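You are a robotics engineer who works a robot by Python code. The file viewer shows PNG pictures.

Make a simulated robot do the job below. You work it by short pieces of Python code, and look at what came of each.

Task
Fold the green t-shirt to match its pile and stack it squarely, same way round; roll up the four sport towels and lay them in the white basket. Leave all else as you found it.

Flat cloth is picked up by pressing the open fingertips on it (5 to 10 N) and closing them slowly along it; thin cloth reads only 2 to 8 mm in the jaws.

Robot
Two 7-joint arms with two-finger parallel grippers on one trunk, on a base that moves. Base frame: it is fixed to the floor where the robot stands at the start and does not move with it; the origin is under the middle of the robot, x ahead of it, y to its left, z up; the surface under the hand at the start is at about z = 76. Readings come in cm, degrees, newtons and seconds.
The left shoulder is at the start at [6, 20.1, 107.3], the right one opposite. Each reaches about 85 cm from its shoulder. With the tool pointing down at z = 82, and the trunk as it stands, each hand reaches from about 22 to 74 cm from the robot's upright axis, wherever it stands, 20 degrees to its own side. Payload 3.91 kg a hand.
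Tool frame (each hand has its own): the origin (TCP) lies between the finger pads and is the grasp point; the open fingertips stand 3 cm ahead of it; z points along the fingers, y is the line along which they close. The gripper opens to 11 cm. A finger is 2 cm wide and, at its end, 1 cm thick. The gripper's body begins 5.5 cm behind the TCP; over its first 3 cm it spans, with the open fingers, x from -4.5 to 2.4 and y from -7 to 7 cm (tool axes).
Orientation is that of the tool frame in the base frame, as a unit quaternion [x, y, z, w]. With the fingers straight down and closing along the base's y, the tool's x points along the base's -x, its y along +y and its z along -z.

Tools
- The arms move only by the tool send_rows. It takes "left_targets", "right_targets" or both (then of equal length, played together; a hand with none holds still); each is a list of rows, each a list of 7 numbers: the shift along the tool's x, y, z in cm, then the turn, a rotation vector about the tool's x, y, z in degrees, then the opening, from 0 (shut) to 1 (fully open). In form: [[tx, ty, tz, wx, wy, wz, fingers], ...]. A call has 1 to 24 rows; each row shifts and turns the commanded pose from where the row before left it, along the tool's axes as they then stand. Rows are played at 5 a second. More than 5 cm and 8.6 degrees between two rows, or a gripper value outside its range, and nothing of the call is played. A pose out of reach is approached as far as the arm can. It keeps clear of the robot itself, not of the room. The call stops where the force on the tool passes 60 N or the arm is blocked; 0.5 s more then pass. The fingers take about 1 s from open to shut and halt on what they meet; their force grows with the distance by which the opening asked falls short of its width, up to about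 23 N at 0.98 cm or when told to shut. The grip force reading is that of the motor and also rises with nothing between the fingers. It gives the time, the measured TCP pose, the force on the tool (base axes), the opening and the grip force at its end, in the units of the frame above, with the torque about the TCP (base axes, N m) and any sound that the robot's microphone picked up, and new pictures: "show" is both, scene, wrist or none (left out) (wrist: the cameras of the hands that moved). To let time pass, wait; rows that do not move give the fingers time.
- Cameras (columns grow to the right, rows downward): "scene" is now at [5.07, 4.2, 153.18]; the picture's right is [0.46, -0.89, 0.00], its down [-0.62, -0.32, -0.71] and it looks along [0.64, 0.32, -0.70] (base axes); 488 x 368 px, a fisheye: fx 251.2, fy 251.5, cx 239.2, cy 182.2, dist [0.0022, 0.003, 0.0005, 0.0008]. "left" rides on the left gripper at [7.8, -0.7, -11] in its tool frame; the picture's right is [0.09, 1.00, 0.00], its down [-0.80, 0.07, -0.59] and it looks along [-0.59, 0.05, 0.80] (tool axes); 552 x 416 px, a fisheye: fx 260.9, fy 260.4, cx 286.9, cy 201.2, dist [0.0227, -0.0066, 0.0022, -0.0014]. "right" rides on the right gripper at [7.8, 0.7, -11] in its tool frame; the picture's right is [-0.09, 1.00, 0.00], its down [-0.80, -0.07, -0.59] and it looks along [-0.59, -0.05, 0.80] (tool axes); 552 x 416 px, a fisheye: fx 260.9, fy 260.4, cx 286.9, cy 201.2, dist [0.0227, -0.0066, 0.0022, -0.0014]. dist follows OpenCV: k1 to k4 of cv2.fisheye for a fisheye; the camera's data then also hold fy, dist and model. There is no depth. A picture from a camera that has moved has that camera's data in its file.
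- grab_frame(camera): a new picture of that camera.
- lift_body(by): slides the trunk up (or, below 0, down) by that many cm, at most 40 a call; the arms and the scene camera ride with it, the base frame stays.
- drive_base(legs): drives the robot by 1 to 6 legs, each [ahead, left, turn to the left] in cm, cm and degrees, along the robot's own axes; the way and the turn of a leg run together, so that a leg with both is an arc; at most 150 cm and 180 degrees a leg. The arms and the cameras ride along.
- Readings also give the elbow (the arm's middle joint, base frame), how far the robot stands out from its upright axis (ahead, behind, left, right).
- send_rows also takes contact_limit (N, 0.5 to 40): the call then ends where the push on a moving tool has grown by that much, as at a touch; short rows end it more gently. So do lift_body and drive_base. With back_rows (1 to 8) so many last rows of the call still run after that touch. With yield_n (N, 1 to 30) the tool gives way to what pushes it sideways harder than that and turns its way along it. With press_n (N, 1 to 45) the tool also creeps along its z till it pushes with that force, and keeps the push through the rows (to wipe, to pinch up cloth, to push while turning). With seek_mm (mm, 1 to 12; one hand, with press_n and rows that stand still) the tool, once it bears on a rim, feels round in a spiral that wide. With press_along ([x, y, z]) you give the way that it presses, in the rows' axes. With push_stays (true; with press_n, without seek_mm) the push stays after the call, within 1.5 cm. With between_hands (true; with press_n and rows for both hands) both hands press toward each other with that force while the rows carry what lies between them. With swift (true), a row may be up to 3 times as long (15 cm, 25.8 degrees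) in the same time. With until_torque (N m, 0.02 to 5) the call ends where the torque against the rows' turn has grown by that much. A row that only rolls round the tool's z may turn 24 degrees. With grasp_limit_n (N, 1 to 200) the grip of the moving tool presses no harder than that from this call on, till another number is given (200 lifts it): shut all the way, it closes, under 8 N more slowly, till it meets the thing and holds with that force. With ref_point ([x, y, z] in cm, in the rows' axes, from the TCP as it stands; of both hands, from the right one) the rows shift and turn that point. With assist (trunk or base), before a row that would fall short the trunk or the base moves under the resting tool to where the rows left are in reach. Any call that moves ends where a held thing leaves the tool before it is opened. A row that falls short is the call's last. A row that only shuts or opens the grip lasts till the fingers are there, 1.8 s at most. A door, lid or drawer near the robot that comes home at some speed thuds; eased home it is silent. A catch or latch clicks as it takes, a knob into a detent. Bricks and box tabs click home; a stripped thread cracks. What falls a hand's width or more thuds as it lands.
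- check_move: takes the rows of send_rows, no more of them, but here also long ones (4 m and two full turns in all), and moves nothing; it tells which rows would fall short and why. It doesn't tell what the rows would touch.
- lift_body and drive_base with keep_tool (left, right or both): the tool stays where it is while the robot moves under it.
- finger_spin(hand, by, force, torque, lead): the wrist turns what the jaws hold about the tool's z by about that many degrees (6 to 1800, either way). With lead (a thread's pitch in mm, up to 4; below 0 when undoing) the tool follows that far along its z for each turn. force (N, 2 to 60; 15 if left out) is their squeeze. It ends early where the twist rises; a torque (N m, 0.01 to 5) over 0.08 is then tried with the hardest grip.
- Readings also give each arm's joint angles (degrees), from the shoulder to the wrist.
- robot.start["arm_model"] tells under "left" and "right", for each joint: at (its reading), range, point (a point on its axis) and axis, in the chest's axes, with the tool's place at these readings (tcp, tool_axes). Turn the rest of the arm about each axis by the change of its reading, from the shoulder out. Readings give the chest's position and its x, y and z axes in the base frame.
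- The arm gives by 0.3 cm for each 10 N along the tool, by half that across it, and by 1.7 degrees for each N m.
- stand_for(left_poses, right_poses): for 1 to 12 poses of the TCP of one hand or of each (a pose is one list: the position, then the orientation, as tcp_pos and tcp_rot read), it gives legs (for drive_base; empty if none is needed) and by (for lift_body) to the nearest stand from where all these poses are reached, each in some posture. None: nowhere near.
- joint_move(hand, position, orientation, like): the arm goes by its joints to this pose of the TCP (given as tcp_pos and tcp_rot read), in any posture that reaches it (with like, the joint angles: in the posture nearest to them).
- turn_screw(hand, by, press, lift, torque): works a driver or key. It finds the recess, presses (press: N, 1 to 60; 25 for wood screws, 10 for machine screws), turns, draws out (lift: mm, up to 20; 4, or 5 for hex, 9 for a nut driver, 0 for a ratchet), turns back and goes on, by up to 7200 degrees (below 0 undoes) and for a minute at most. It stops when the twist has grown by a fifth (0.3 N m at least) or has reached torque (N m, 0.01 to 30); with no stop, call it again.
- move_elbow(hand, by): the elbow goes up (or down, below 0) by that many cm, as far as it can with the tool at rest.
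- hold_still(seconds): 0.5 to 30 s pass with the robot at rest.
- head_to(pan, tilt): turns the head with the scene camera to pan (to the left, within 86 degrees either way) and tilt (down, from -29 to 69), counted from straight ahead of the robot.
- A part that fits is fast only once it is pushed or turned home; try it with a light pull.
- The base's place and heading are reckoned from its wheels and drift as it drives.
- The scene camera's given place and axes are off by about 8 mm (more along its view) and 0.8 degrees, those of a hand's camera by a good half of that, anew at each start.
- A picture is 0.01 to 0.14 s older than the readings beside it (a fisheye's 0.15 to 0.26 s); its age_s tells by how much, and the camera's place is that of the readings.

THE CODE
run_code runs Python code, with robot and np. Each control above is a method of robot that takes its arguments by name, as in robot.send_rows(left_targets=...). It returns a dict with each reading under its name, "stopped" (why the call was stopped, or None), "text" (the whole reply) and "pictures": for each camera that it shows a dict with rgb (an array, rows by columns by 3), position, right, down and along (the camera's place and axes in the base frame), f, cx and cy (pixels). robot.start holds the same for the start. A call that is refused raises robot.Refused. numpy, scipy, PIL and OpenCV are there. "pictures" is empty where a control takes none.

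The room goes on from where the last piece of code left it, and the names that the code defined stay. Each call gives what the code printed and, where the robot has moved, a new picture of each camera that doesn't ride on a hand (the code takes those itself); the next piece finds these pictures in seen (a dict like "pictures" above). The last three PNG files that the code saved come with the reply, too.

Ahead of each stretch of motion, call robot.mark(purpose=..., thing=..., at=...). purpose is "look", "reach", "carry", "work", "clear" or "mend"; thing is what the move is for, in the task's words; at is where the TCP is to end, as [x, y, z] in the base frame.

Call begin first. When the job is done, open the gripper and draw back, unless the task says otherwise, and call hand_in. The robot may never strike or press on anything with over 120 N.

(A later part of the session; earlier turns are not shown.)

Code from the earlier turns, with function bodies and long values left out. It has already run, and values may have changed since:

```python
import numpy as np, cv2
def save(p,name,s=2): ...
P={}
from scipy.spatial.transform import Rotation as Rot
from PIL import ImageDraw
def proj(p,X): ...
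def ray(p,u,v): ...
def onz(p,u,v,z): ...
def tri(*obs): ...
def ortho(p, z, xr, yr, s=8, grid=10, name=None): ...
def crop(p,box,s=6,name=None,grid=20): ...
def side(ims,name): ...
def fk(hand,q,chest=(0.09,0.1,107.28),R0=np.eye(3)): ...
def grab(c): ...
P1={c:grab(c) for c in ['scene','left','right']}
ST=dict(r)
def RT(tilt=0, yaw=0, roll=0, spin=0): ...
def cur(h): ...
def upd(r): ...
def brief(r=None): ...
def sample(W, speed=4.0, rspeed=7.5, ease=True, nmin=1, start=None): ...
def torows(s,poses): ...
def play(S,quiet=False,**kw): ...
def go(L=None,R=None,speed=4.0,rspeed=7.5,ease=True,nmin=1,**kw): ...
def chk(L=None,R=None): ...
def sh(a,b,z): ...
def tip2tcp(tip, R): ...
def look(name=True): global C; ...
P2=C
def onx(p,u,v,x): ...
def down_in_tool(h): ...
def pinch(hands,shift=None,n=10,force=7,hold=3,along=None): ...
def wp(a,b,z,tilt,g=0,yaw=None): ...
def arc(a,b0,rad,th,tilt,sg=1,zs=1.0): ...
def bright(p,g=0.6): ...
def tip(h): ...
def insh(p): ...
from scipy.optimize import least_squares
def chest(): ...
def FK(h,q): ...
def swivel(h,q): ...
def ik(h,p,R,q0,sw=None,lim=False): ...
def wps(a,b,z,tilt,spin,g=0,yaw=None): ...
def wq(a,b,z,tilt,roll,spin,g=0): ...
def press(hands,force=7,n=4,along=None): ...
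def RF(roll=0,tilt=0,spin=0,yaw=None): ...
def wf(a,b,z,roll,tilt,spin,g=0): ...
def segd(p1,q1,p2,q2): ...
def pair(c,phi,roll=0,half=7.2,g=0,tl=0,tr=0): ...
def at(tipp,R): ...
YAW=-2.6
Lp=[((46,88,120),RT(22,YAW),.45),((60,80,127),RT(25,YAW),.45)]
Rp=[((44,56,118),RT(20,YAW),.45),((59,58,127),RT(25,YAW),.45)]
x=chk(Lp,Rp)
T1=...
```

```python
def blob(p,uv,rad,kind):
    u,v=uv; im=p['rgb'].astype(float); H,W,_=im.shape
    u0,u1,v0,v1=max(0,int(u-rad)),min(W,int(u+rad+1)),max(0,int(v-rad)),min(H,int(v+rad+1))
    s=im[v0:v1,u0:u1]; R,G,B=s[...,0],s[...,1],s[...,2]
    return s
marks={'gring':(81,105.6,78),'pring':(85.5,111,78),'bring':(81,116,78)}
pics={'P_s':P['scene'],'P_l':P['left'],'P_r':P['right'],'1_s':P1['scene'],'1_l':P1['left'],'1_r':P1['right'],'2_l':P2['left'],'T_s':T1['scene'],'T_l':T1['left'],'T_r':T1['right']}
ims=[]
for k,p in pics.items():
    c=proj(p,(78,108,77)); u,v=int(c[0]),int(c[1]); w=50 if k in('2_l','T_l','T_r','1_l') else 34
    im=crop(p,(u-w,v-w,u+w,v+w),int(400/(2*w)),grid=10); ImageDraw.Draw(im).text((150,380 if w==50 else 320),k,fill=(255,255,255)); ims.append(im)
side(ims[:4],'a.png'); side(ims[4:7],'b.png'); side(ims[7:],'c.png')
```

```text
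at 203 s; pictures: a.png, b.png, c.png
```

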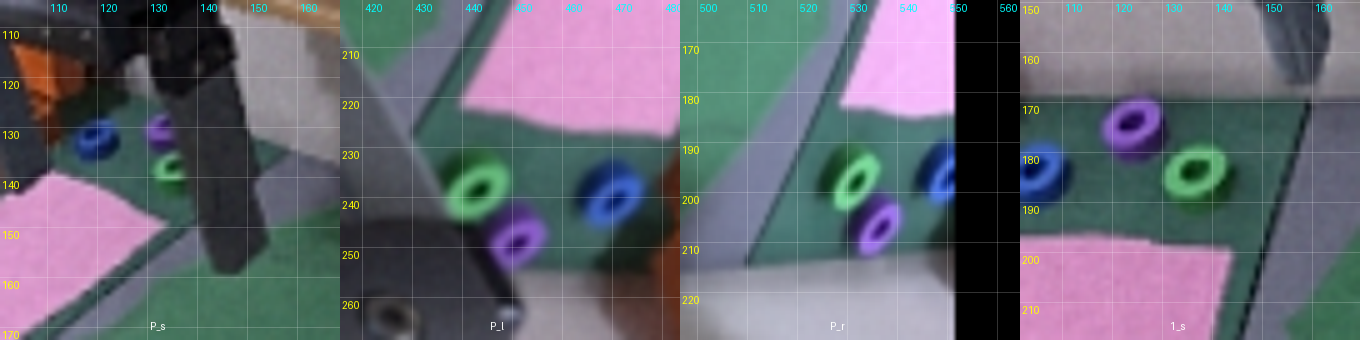

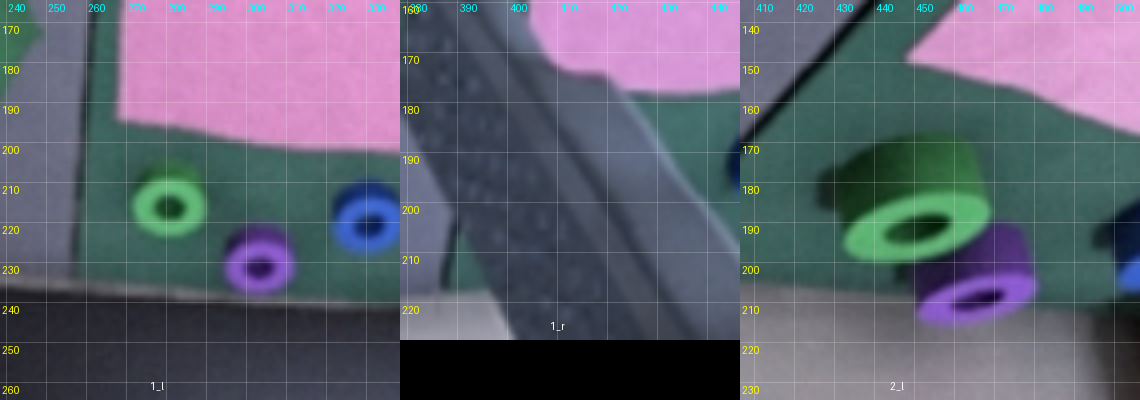

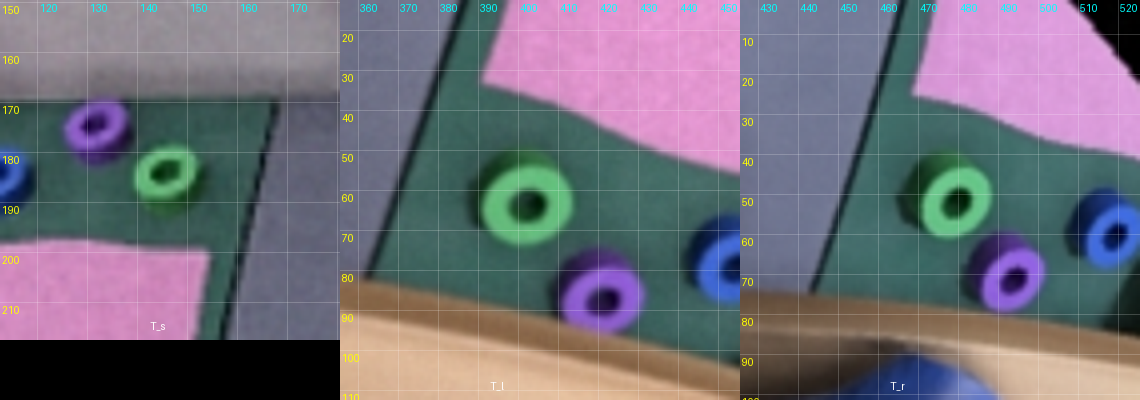

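```python
pics['2_r']=P2['right']
def U(u,v,s): return (u/s-.5,v/s-.5)
obs={
'g':{'P_s':(135,138),'P_l':(443.5,238.5),'P_r':(532,198),'1_s':(137,184),'1_l':(281,216.3),'2_l':(450.7,191.5),'T_s':(145.7,184),'T_l':(402.2,63.8),'T_r':(479.7,52)},
'p':{'P_l':(451.3,249.2),'P_r':(536.5,207.3),'1_s':(124,174),'1_l':(303.5,231.3),'2_l':(465.7,209.5),'T_s':(131.8,174.5),'T_l':(421,87.8),'T_r':(494,71.5)},
'pk':{'P_s':(134.3,149.7),'P_l':(439.5,222.3),'P_r':(528.3,182.5),'1_s':(144.3,199.5),'1_l':(267.5,194.7),'2_l':(447.5,150),'T_s':(154.7,199.8),'T_l':(390.5,33),'T_r':(468.2,25.2)},
'nh':{'P_s':U(527,717,3),'P_l':U(626,218,2),'P_r':U(886,185,2),'1_s':U(887,842,3),'1_l':U(177,182,2),'1_r':U(413,177,2)},
'fh':{'P_l':U(583,436,2),'1_s':U(857,575,3),'1_r':U(461,401,2),'2_r':U(543,333,2)},
'ns':{'P_s':U(289,645,3),'P_l':U(898,212,2),'P_r':U(1064,162,2),'1_s':U(516,921,3),'1_l':U(421,98,2),'1_r':U(708,80,2)},
'fs':{'1_s':U(646,549,3),'1_l':U(366,403,2),'1_r':U(633,408,2),'2_r':U(914,344,2)},
'cp':{'1_s':U(467,640,3),'1_l':U(500,348,2),'2_l':U(881,204,2)},
'tc':{'P_s':U(231,610,3),'P_l':U(971,229,2),'1_s':U(378,919,3),'1_l':U(546,90,2),'1_r':U(817,73,2)},
'sc':{'1_s':(110.8,136),'P_l':(498,290.5),'T_s':(126.3,134.5),'T_l':(471.5,118)},
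'bc':{'T_s':(195.5,123.3),'T_l':(298.3,108.3),'T_r':(496,111)},
'rc':{'T_s':(135,106),'T_l':(424,190)},
'yc':{'T_s':(309,116.5),'T_r':(230,141),'T_l':(62,128)},
}
zfix={'nh':76.2,'fh':76.2,'ns':76.2,'fs':76.2,'cp':76.2,'tc':76.0}
def corr(p,c,st=None):
    M=np.array([p['right'],p['down'],p['along']]).T
    M2=M@Rot.from_rotvec(np.radians(c[3:6])).as_matrix(); pos=p['position']+M@c[:3]
    if st is not None:
        Rz=Rot.from_euler('z',st[2],degrees=True).as_matrix(); o=np.array([30,60,0.])
        pos=Rz@(pos-o)+o+[st[0],st[1],0]; M2=Rz@M2
    q=dict(p); q.update(position=pos,right=M2[:,0],down=M2[:,1],along=M2[:,2]); return q
names=list(obs); X0=np.array([tri(*[(pics[k],*uv) for k,uv in obs[n].items()])[0] for n in names])
def res(x):
    cam={'s':x[:6],'l':x[6:12],'r':x[12:18]}; st={'P':x[18:21],'T':x[21:24],'1':None,'2':None}; X=x[24:].reshape(-1,3)
    cp={k:corr(p,cam[k[2]],st[k[0]]) for k,p in pics.items()}
    e=[]
    for i,n in enumerate(names):
        for k,uv in obs[n].items(): e+=list((proj(cp[k],X[i])-uv)/.6)
        if n in zfix: e.append((X[i,2]-zfix[n])/.1)
    e+=list(x[:6]/[.6,.6,.9,.6,.6,.6])+list(x[6:12]/[.35,.35,.5,.45,.45,.45])+list(x[12:18]/[.35,.35,.5,.45,.45,.45])+list(x[18:24]/[1,1,.5,1,1,.5])
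    return np.array(e)
s=least_squares(res,np.r_[np.zeros(24),X0.ravel()],loss='soft_l1')
print('rms',np.sqrt(np.mean(res(np.r_[np.zeros(24),X0.ravel()])**2))*.6,np.sqrt(np.mean(s.fun**2))*.6)
print(s.x[:18].reshape(3,6)); print(s.x[18:24])
for n,X in zip(names,s.x[24:].reshape(-1,3)): print(n,X)
CAL={'scene':s.x[:6].copy(),'left':s.x[6:12].copy(),'right':s.x[12:18].copy()}
```

```text
rms 2.5527568525517688 0.8154455185062663
[[-0.2  -0.19  1.27 -0.26  0.01  0.44]
 [ 0.3   0.03 -0.09  0.05  0.96 -0.18]
 [ 0.01 -0.29 -0.41 -0.08 -0.3   0.16]]
[-0.3   0.39  0.29  0.04 -0.33 -0.34]
g [ 77.31 107.    78.38]
p [ 83.21 114.78  78.39]
pk [ 70.84 102.57  76.17]
nh [37.4  48.14 76.21]
fh [73.62 46.28 76.19]
ns [29.25 86.59 76.13]
fs [78.75 74.27 76.25]
cp [63.59 97.07 76.23]
tc [ 28.12 101.59  76.01]
sc [ 62.84  99.82 114.24]
bc [ 64.42  80.91 114.93]
rc [ 78.82 101.93 113.66]
yc [ 66.71  50.6  114.49]
at 203 s; pictures: none, as the robot has not moved
```

```python
def grab(c): return corr(robot.grab_frame(camera=c)['pictures'][c],CAL[c])
T1c={c:corr(T1[c],CAL[c]) for c in T1}
side([ortho(T1c['left'],115,(58,76),(66,88),30,2),ortho(T1c['right'],115,(58,76),(66,88),30,2)],'a.png')
Rb=RT(28,YAW)
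Lp=[(tip2tcp((63.6,78.9,119),Rb),Rb,.42),(tip2tcp((64.3,78.5,116.2),Rb),Rb,.42)]
Rp=[((53,55,126),RT(25,YAW),.45),((47,52,123),RT(25,YAW),.45)]
r=go(Lp,Rp,speed=2.5)
look(); crop(C['left'],(100,20,460,240),3,'b.png',grid=20)
```

```text
t 205.7 stopped: None
left [ 63.65  78.56 119.25] z [ 0.47 -0.02 -0.88] y [ 0.05  1.   -0.  ] F [0.9, 0.4, 0.6] open 4.61 gf 0.0 elb [32.3, 100.9, 131.8] q [0.6, 38.4, 49.4, 66.6, -61.7, 79.6, 42.7]
right [ 47.09  51.91 122.94] z [ 0.42 -0.02 -0.91] y [0.04 1.   0.  ] F [0.2, 1.1, 0.5] open 5.02 gf 0.0 elb [9.3, 40.8, 138.8] q [-4.4, 1.4, 20.2, 91.9, -29.1, 72.4, 25.2]
["left joints allow a turn about the tool's z of: [220.0, -130.0]", "right joints allow a turn about the tool's z of: [140.0, -190.0]"]
at 206 s; pictures: scene, a.png, b.png
```

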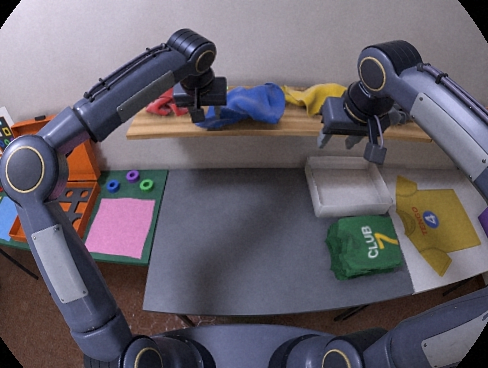

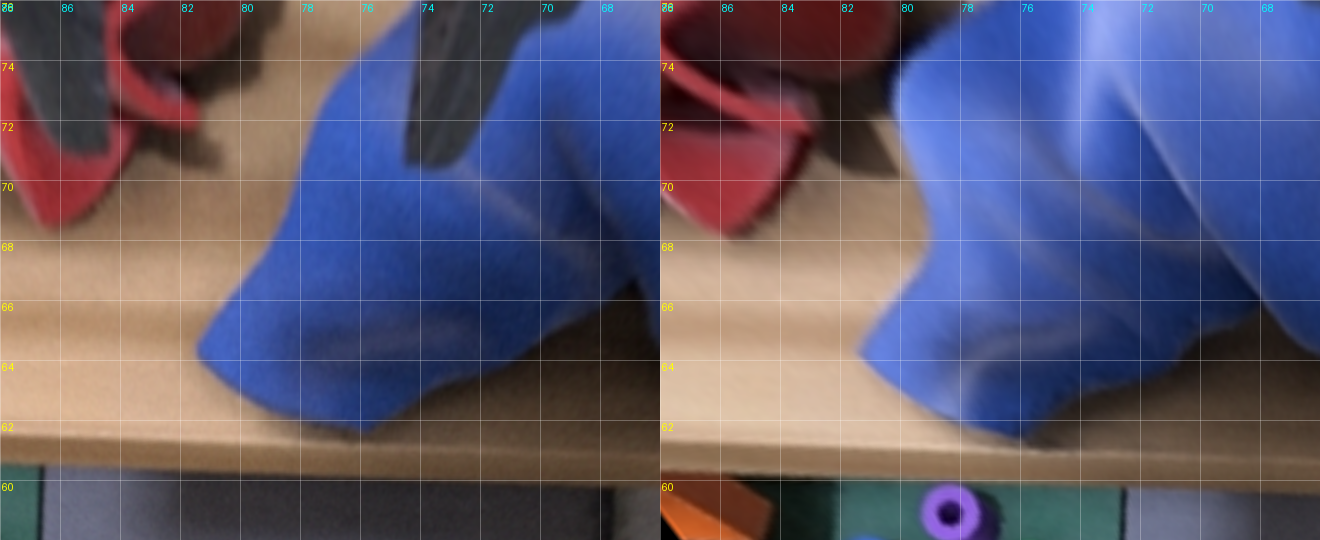

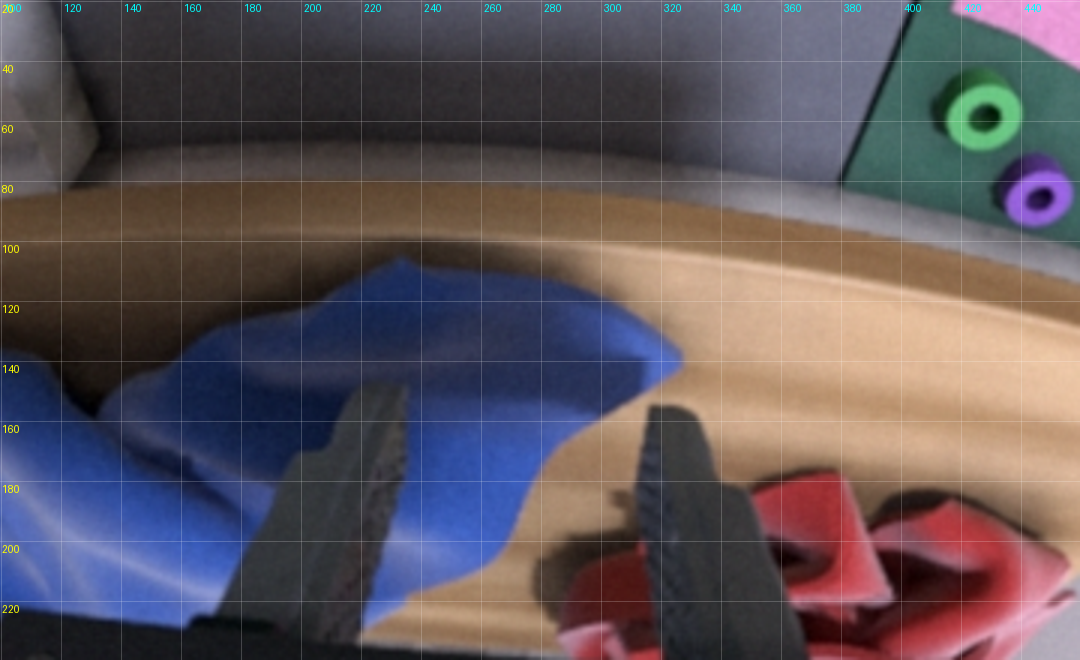

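```python
r=go([(tip2tcp((64.2,78.3,115.2),Rb),Rb,.42)],speed=1.5,quiet=True)
press(['left'],n=4); brief()
r=pinch(['left'],n=8)
look(); crop(C['left'],(100,20,460,240),3,'b.png',grid=0)
```

```text
t 207.5 stopped: None
left [ 63.6   78.29 117.71] z [ 0.47 -0.02 -0.88] y [ 0.05  1.   -0.  ] F [0.6, 1.1, 3.6] open 4.61 gf 0.0 elb [32.4, 101.1, 131.7] q [1.3, 38.6, 48.8, 69.2, -61.9, 77.2, 44.3]
right [ 47.08  51.92 122.95] z [ 0.42 -0.02 -0.91] y [0.04 1.   0.  ] F [0.3, 1.1, 0.5] open 5.02 gf 0.1 elb [9.4, 40.8, 138.8] q [-4.3, 1.4, 20.2, 91.9, -29.1, 72.3, 25.2]
["left joints allow a turn about the tool's z of: [220.0, -130.0]"]
t 211.9 stopped: None
left [ 63.52  78.25 117.65] z [ 0.47 -0.02 -0.88] y [ 0.05  1.   -0.  ] F [-0.3, 0.3, 6.5] open 0.42 gf 23.1 elb [32.3, 101.1, 131.8] q [1.2, 38.4, 48.5, 69.8, -62.0, 76.7, 44.7]
right [ 47.07  51.9  122.95] z [ 0.42 -0.02 -0.91] y [0.04 1.   0.  ] F [0.2, 1.3, 0.6] open 5.02 gf 0.1 elb [9.4, 40.8, 138.8] q [-4.3, 1.4, 20.2, 91.9, -29.1, 72.3, 25.2]
["left joints allow a turn about the tool's z of: [220.0, -130.0]"]
at 212 s; pictures: scene, b.png
```

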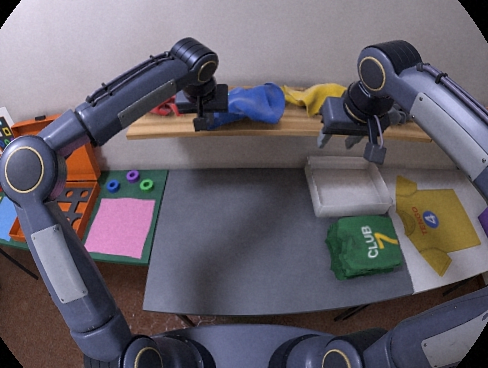

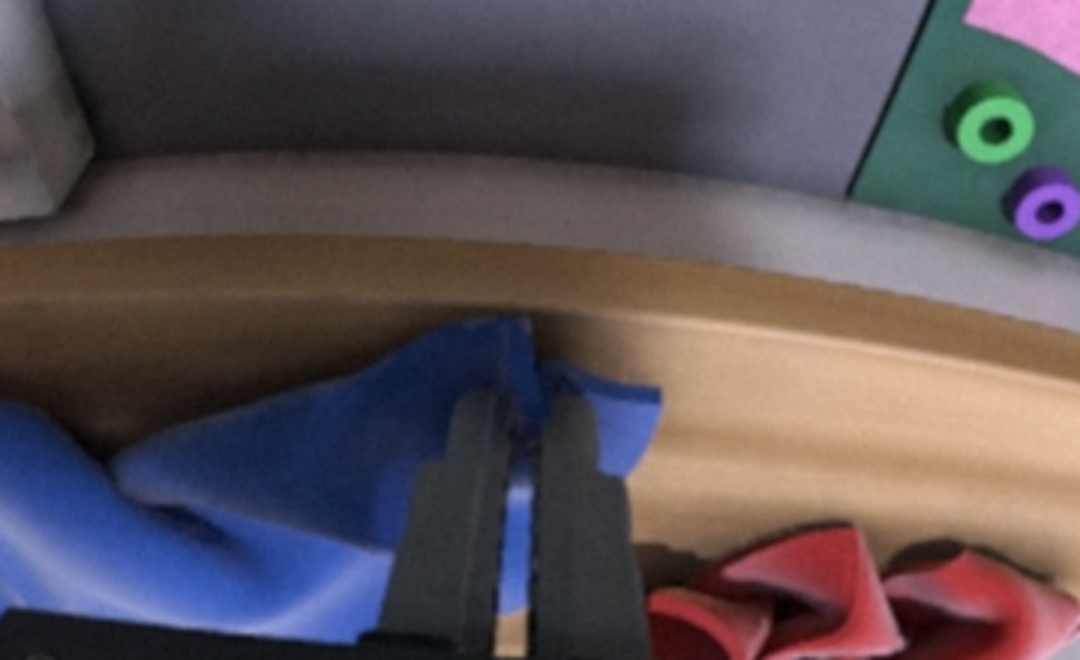

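```python
def Rzy(z,y):
    z=np.array(z,float); z/=np.linalg.norm(z); y=np.array(y,float); y-=z*(y@z); y/=np.linalg.norm(y)
    return Rot.from_matrix(np.array([np.cross(y,z),y,z]).T)
robot.mark(purpose="carry",thing="blue sport towel, off the shelf to spread it",at=[42,80,134])
Lp=[((62,78.8,124),RT(30,YAW),0),((53,80,132),RT(36,-18),0),((42,80,134),RT(42,-40),0)]
Rp=[((44,51,119),RT(30,10),.6),((41,51,113),RT(45,35),.7),((39,53,108),RT(60,55),.7)]
x=chk(Lp,Rp)
if x['text'].startswith('every'):
    r=go(Lp,Rp,speed=2.6,rspeed=6)
    look(); save(C['scene'],'a.png',3); save(C['right'],'b.png',2)
```

```text
every row is in reach
t 215.7 stopped: None
left [ 42.18  79.95 133.62] z [ 0.51 -0.43 -0.75] y [ 0.64  0.77 -0.  ] F [-0.5, 1.4, 0.5] open 0.42 gf 22.8 elb [4.5, 100.5, 139.2] q [29.7, -13.3, 53.9, 87.5, 4.0, 68.2, -17.1]
right [ 39.09  53.05 107.98] z [ 0.5   0.71 -0.5 ] y [-0.82  0.58 -0.  ] F [-0.1, 1.3, 0.1] open 7.68 gf 0.1 elb [4.3, 38.7, 137.6] q [-31.1, -8.3, -49.2, 132.0, 50.2, 45.8, -116.0]
["left joints allow a turn about the tool's z of: [160.0, -180.0]", "right joints allow a turn about the tool's z of: [290.0, -160.0]"]
at 218 s; pictures: scene, a.png, b.png
```

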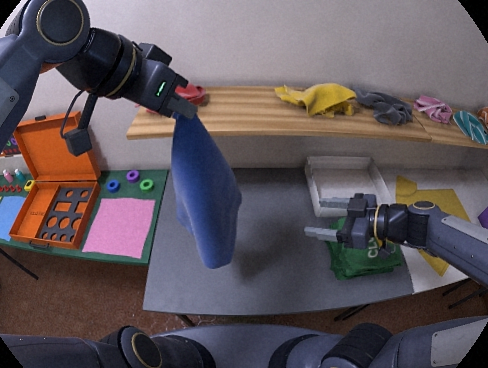

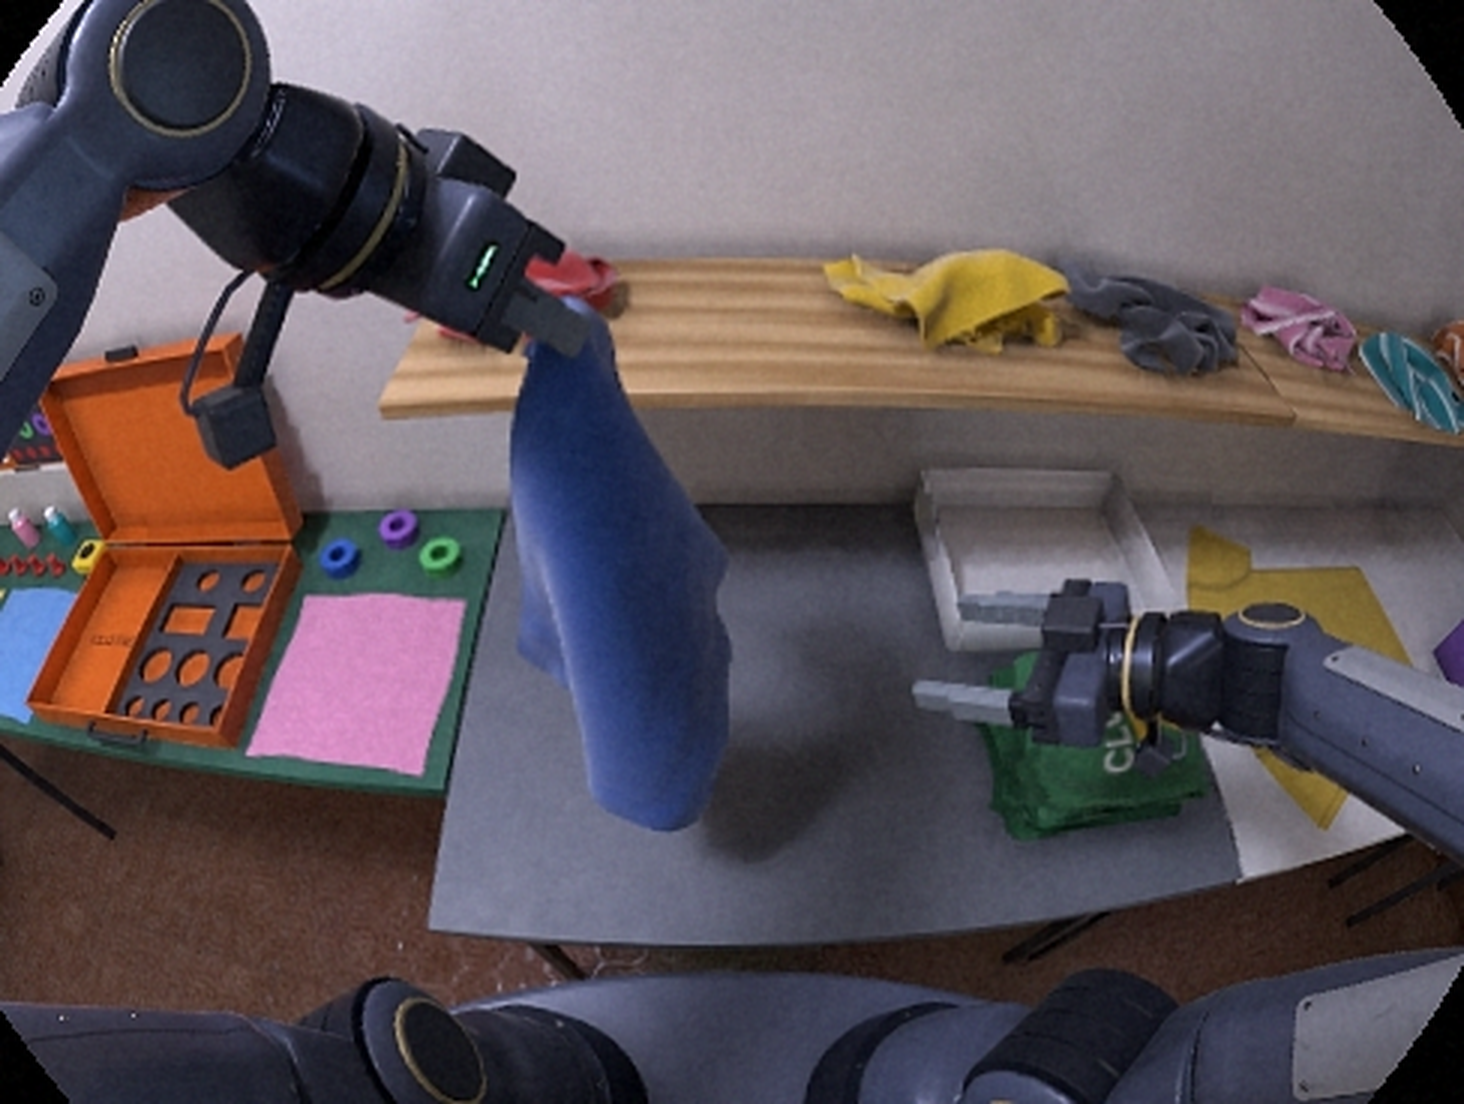

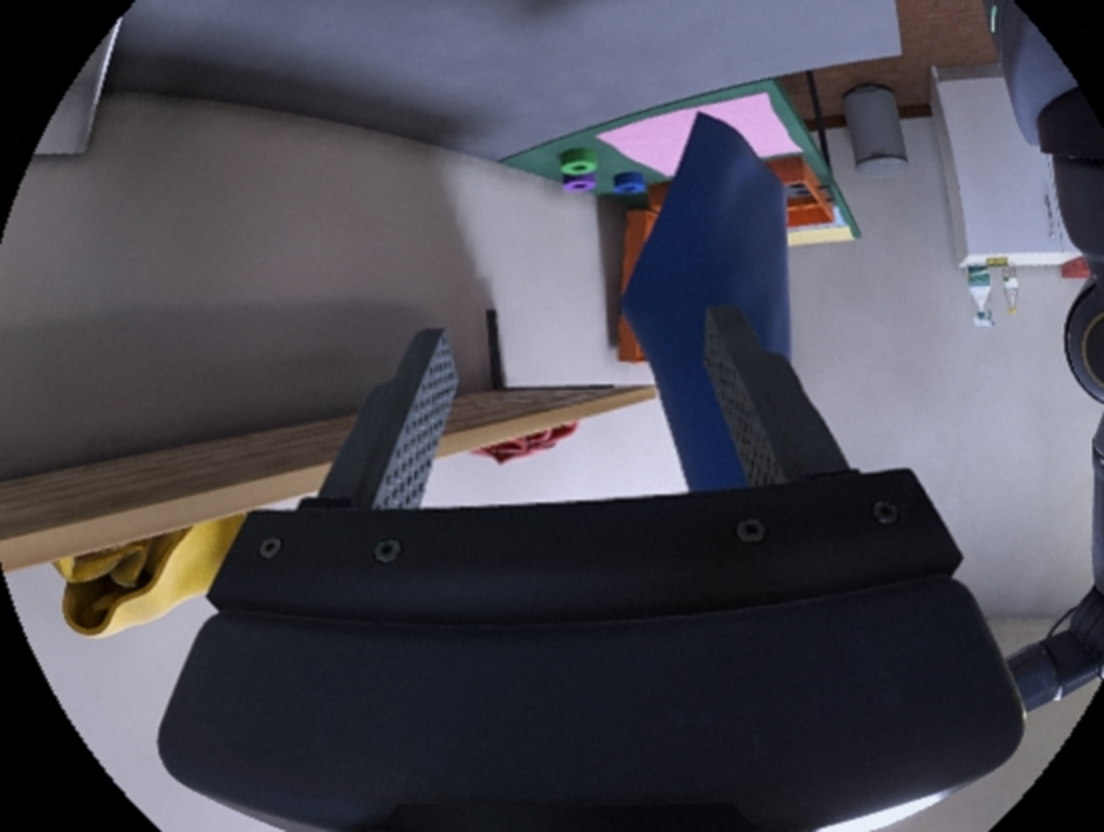

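```python
def epi(pa,uv,pb,zs):
    return [(z,proj(pb,onz(pa,*uv,z)).round(0).tolist()) for z in zs]
side([crop(bright(C['scene'],.8),(160,90,260,290),5,grid=10),crop(bright(C['right'],.6),(290,40,410,250),5,grid=10)],'a.png')
save(bright(C['left'],.7),'b.png',2)
print(tri((C['scene'],242,185),(C['right'],311,154)))
print(epi(C['right'],(349,56),C['scene'],(84,88,92,96)))
```

```text
(array([ 49.77,  70.71, 104.92]), [1.2408498277689404, 1.2408498277689601])
[(84, [182.0, 237.0]), (88, [207.0, 240.0]), (92, [237.0, 242.0]), (96, [271.0, 245.0])]
at 218 s; pictures: a.png, b.png
```

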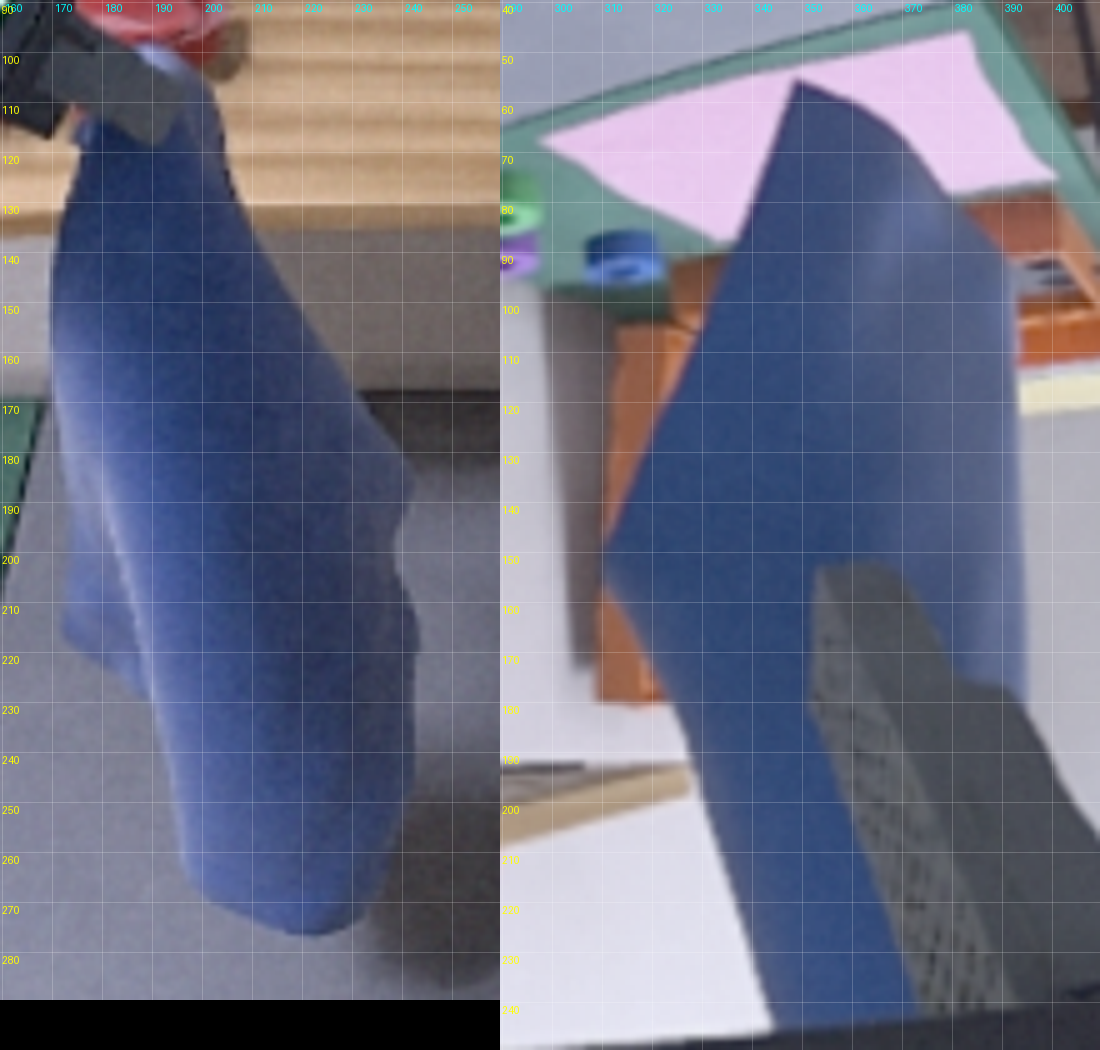

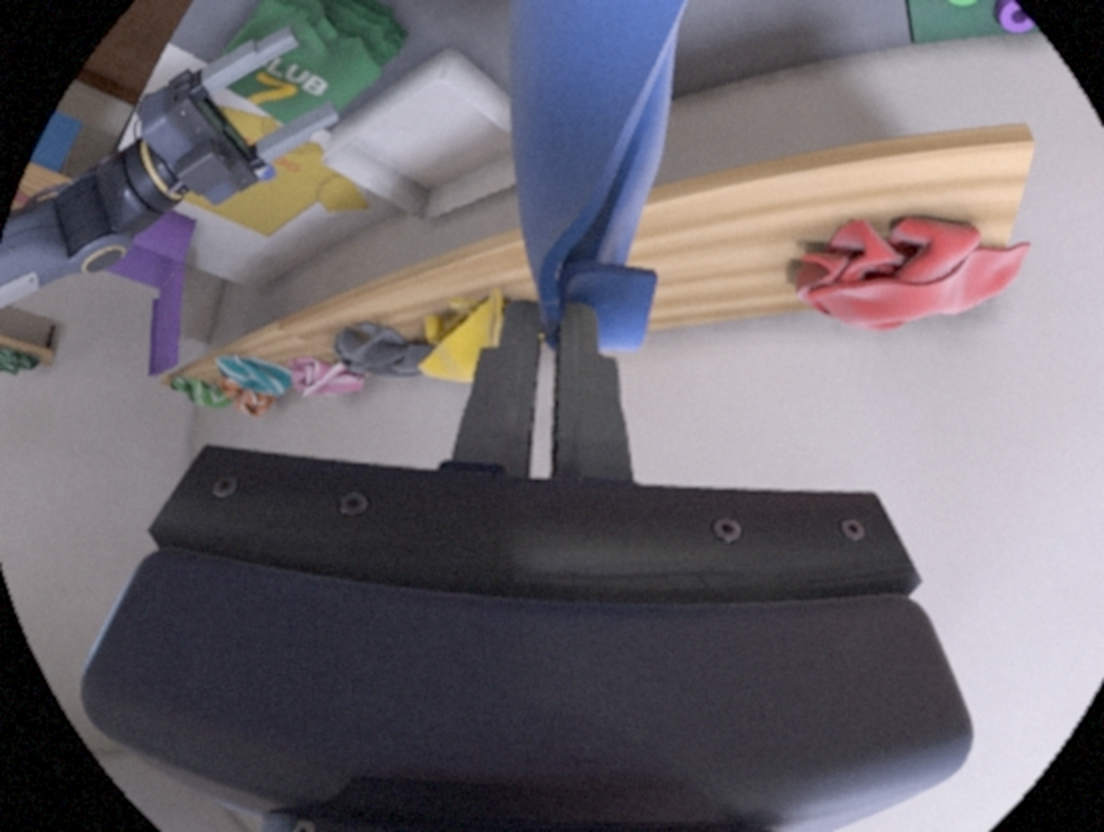

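```python
look()
side([crop(bright(C['scene'],.8),(160,90,260,290),5,grid=10),crop(bright(C['right'],.6),(290,40,410,250),5,grid=10)],'a.png')
print(C['scene']['age_s'],C['right']['age_s'])
```

```text
0.217 0.191
at 223 s; pictures: a.png
```

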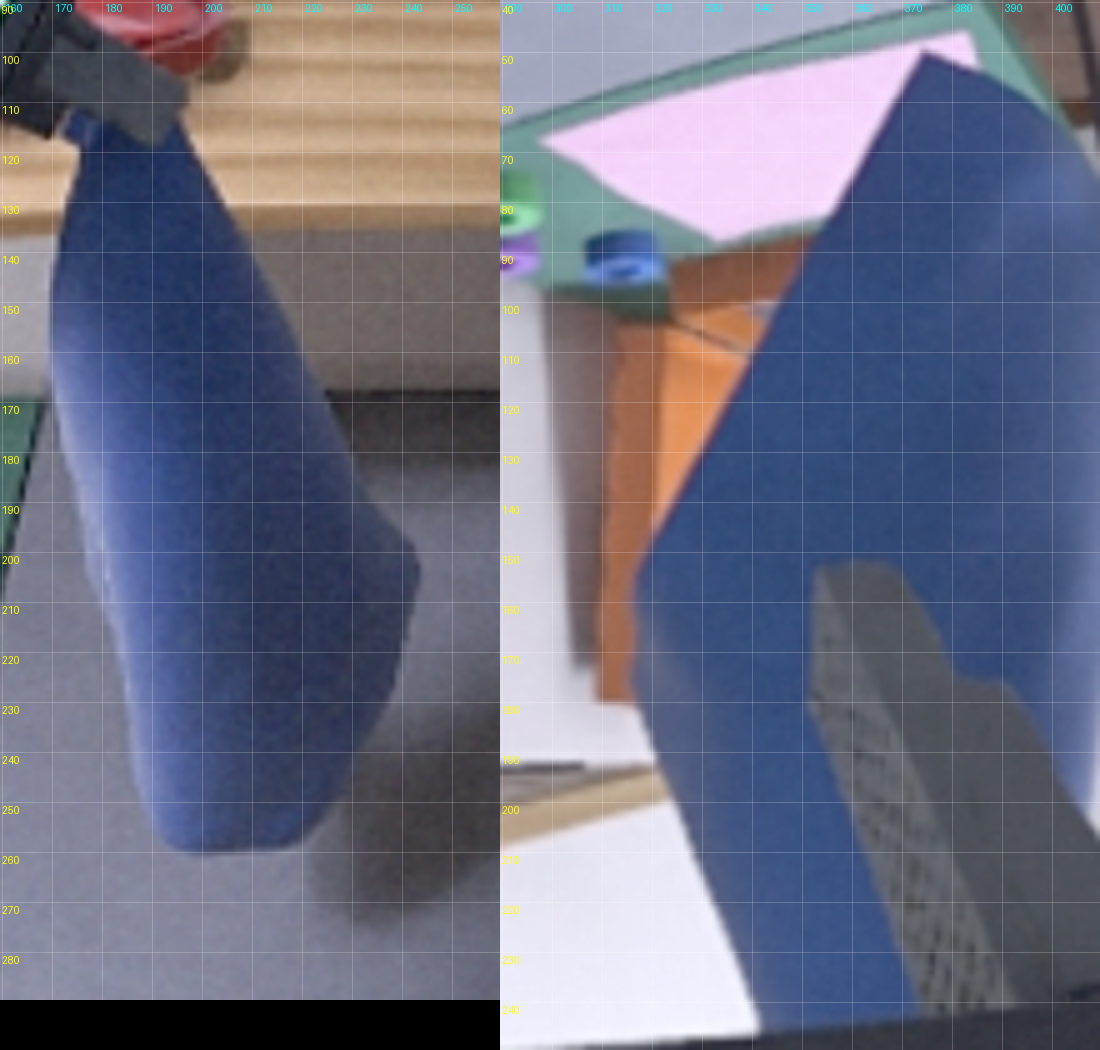

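```python
def mask(p,col):
    h=cv2.cvtColor(p['rgb'],cv2.COLOR_RGB2HSV).astype(int); H,S_,V=h[...,0],h[...,1],h[...,2]
    if col=='blue': return (H>103)&(H<122)&(S_>110)&(V>35)
    if col=='yellow': return (H>18)&(H<32)&(S_>140)&(V>50)
    if col=='red': return ((H>168)|(H<4))&(S_>100)&(V>40)
for i in range(10):
    rr=robot.grab_frame(camera='right'); m=mask(rr['pictures']['right'],'blue')[40:140,300:440]
    ys,xs=np.nonzero(m); print(rr['taken'],xs.mean().round(1),ys.mean().round(1))
```

```text
76.1 63.8
 74.6 63.6
 75.3 63.6
 75.4 63.6
 75.3 63.6
 75.2 63.6
 75.3 63.6
 75.3 63.6
 75.2 63.6
 75.3 63.6
at 229 s; pictures: none, as the robot has not moved
```

```python
look(); H1=C
side([crop(bright(C['scene'],.8),(160,90,260,290),5,grid=10),crop(bright(C['right'],.6),(290,40,430,250),5,grid=10)],'a.png')
```

```text
at 229 s; pictures: a.png
```

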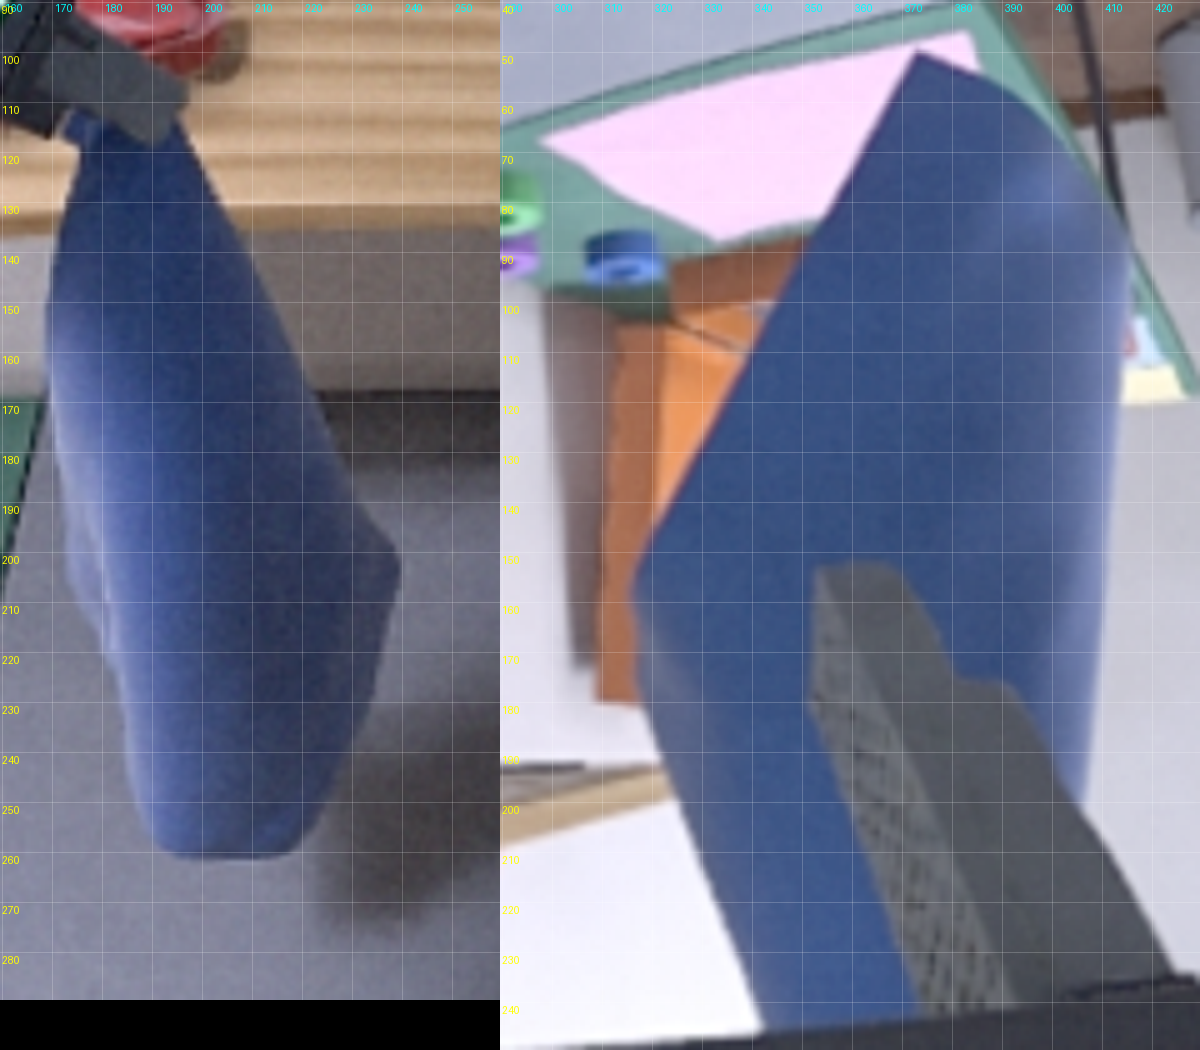

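```python
X,e=tri((C['scene'],239.7,201),(C['right'],316,156)); print('side',X,e,np.linalg.norm(X-tip('left')),tip('left'))
print('bottom',[(z,onz(C['right'],373,49.5,z).round(1).tolist(),proj(C['scene'],onz(C['right'],373,49.5,z)).round(0).tolist()) for z in (86,88,90,92)])
print('left',[(z,onz(C['scene'],173,206,z).round(1).tolist(),proj(C['right'],onz(C['scene'],173,206,z)).round(0).tolist()) for z in (96,100,104,108)])
```

```text
side [ 47.44  70.77 104.25] [0.49109417955398105, 0.49109417955397394] 28.127247255515865 [ 43.19  79.09 130.78]
bottom [(86, [42.7, 84.4, 86.0], [194.0, 252.0]), (88, [41.5, 80.3, 88.0], [208.0, 253.0]), (90, [40.3, 76.1, 90.0], [222.0, 253.0]), (92, [39.1, 71.9, 92.0], [238.0, 253.0])]
left [(96, [52.3, 89.5, 96.0], [343.0, 116.0]), (100, [49.3, 88.3, 100.0], [356.0, 134.0]), (104, [46.3, 87.0, 104.0], [371.0, 154.0]), (108, [43.3, 85.8, 108.0], [386.0, 176.0])]
at 229 s; pictures: none, as the robot has not moved
```

```python
def tp(t,R,g=0): return (tip2tcp(t,R),R,g)
robot.mark(purpose="work",thing="blue sport towel, spread it on the table",at=[32,91,81])
Lp=[tp((48,68,128),RT(40,-65)),tp((53,56,121),RT(38,-88)),tp((51.5,58,114),RT(38,-90)),tp((43,70,98),RT(38,-90)),tp((35,82,86),RT(38,-90)),tp((31.5,88,79.5),RT(38,-90))]
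Rp=[((35,42,108),RT(45,50),.6),((34,35,107),RT(35,50),.5),((34,34,107),RT(35,50),.5),((34,38,105),RT(30,50),.5),((34,44,103),RT(25,50),.5),((34,48,102),RT(20,50),.5)]
x=chk(Lp,Rp)
if x['text'].startswith('every'):
    r=go(Lp[:3],Rp[:3],speed=2.5,rspeed=5)
    look(); save(C['scene'],'a.png',2); save(C['right'],'b.png',2)
```

```text
every row is in reach
t 233.3 stopped: None
left [ 51.62  59.24 116.88] z [ 0.01 -0.61 -0.79] y [1.   0.   0.01] F [-1.9, 0.9, 0.1] open 0.42 gf 22.9 elb [36.9, 99.0, 127.5] q [0.2, 49.6, 64.5, 72.6, -36.3, 66.9, -29.7]
right [ 33.98  34.03 107.03] z [ 0.37  0.44 -0.82] y [-0.77  0.64  0.  ] F [0.4, 0.9, 0.3] open 5.47 gf 0.0 elb [2.7, 40.1, 137.8] q [-12.0, -10.2, -50.9, 112.0, 13.1, 64.4, -100.4]
["left joints allow a turn about the tool's z of: [150.0, -230.0]", "right joints allow a turn about the tool's z of: [280.0, -150.0]"]
at 236 s; pictures: scene, a.png, b.png
```

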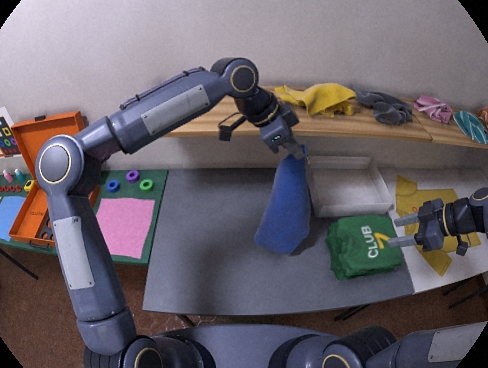

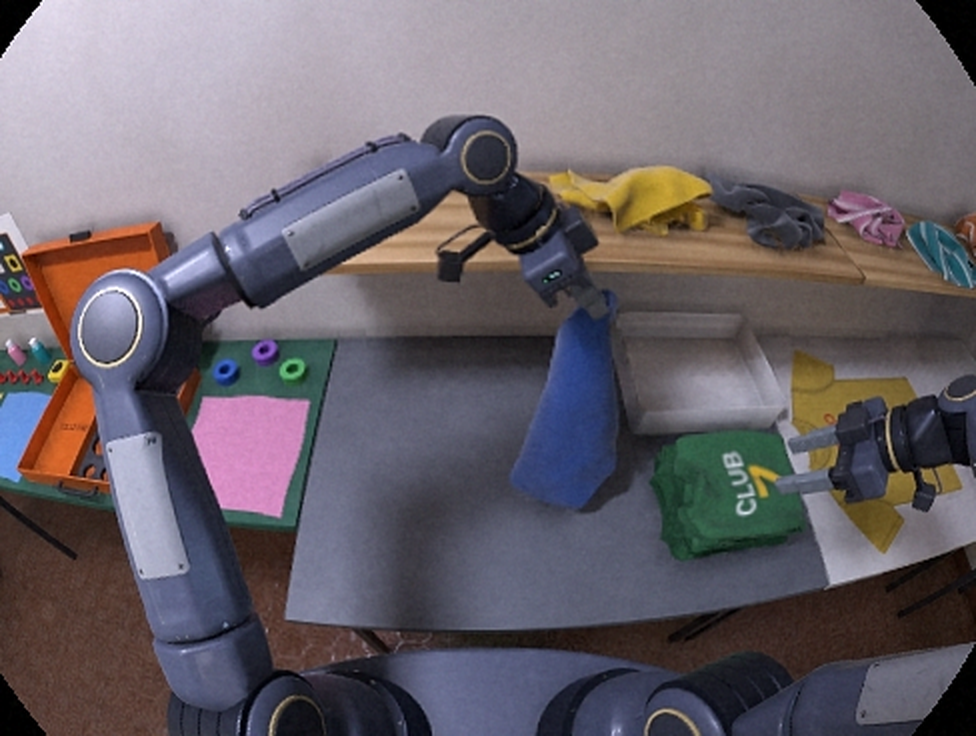

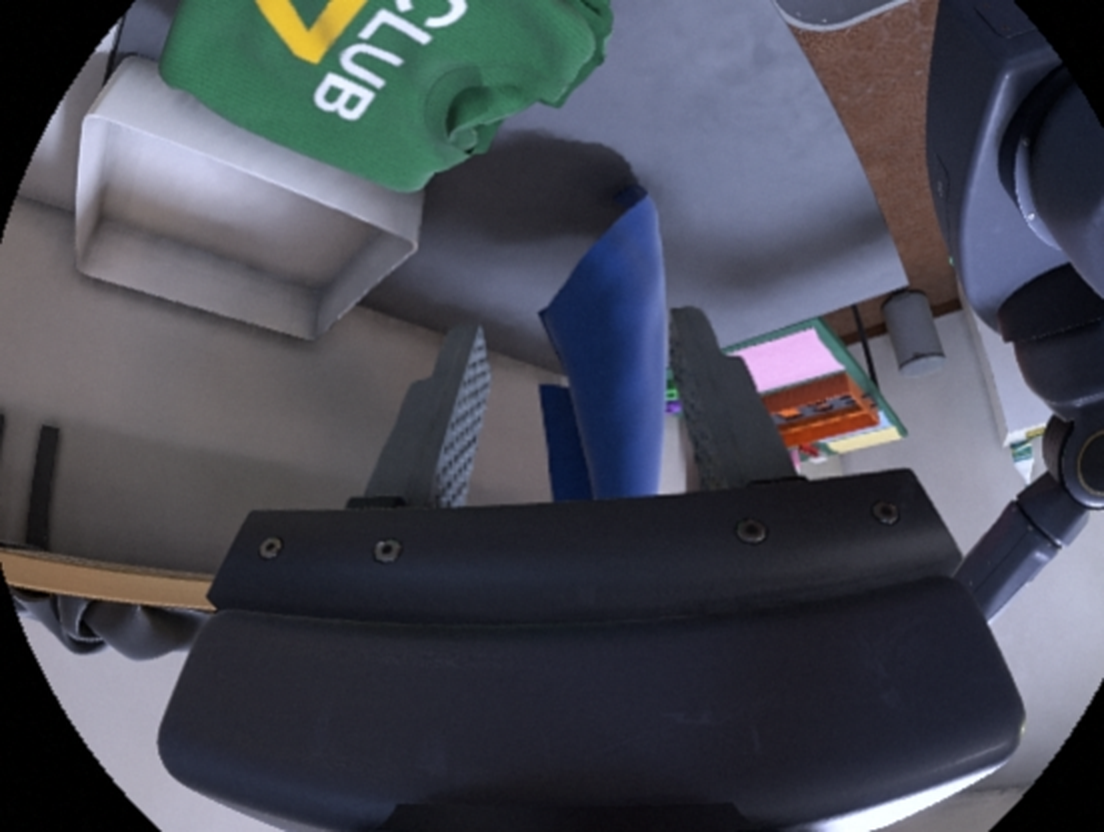

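```python
H2=C
r=go(Lp[3:],Rp[3:],speed=2.6,rspeed=5)
look(); ortho(C['scene'],76.4,(20,85),(38,104),13,5,'a.png'); save(C['right'],'b.png',2)
```

```text
t 242.2 stopped: None
left [31.44 89.11 82.49] z [ 0.   -0.61 -0.79] y [1. 0. 0.] F [-1.8, 0.9, 0.2] open 0.42 gf 23.2 elb [19.0, 123.9, 116.9] q [75.6, 53.4, 50.6, 137.1, -61.7, 26.4, -62.7]
right [ 33.98  47.98 101.91] z [ 0.22  0.26 -0.94] y [-0.77  0.64 -0.  ] F [0.3, 0.9, 0.1] open 5.47 gf 0.0 elb [3.0, 39.9, 137.8] q [-13.6, -9.7, -20.6, 131.9, -8.2, 44.7, -56.7]
["left joints allow a turn about the tool's z of: [120.0, -360.0]", "right joints allow a turn about the tool's z of: [240.0, -180.0]"]
at 242 s; pictures: scene, a.png, b.png
```

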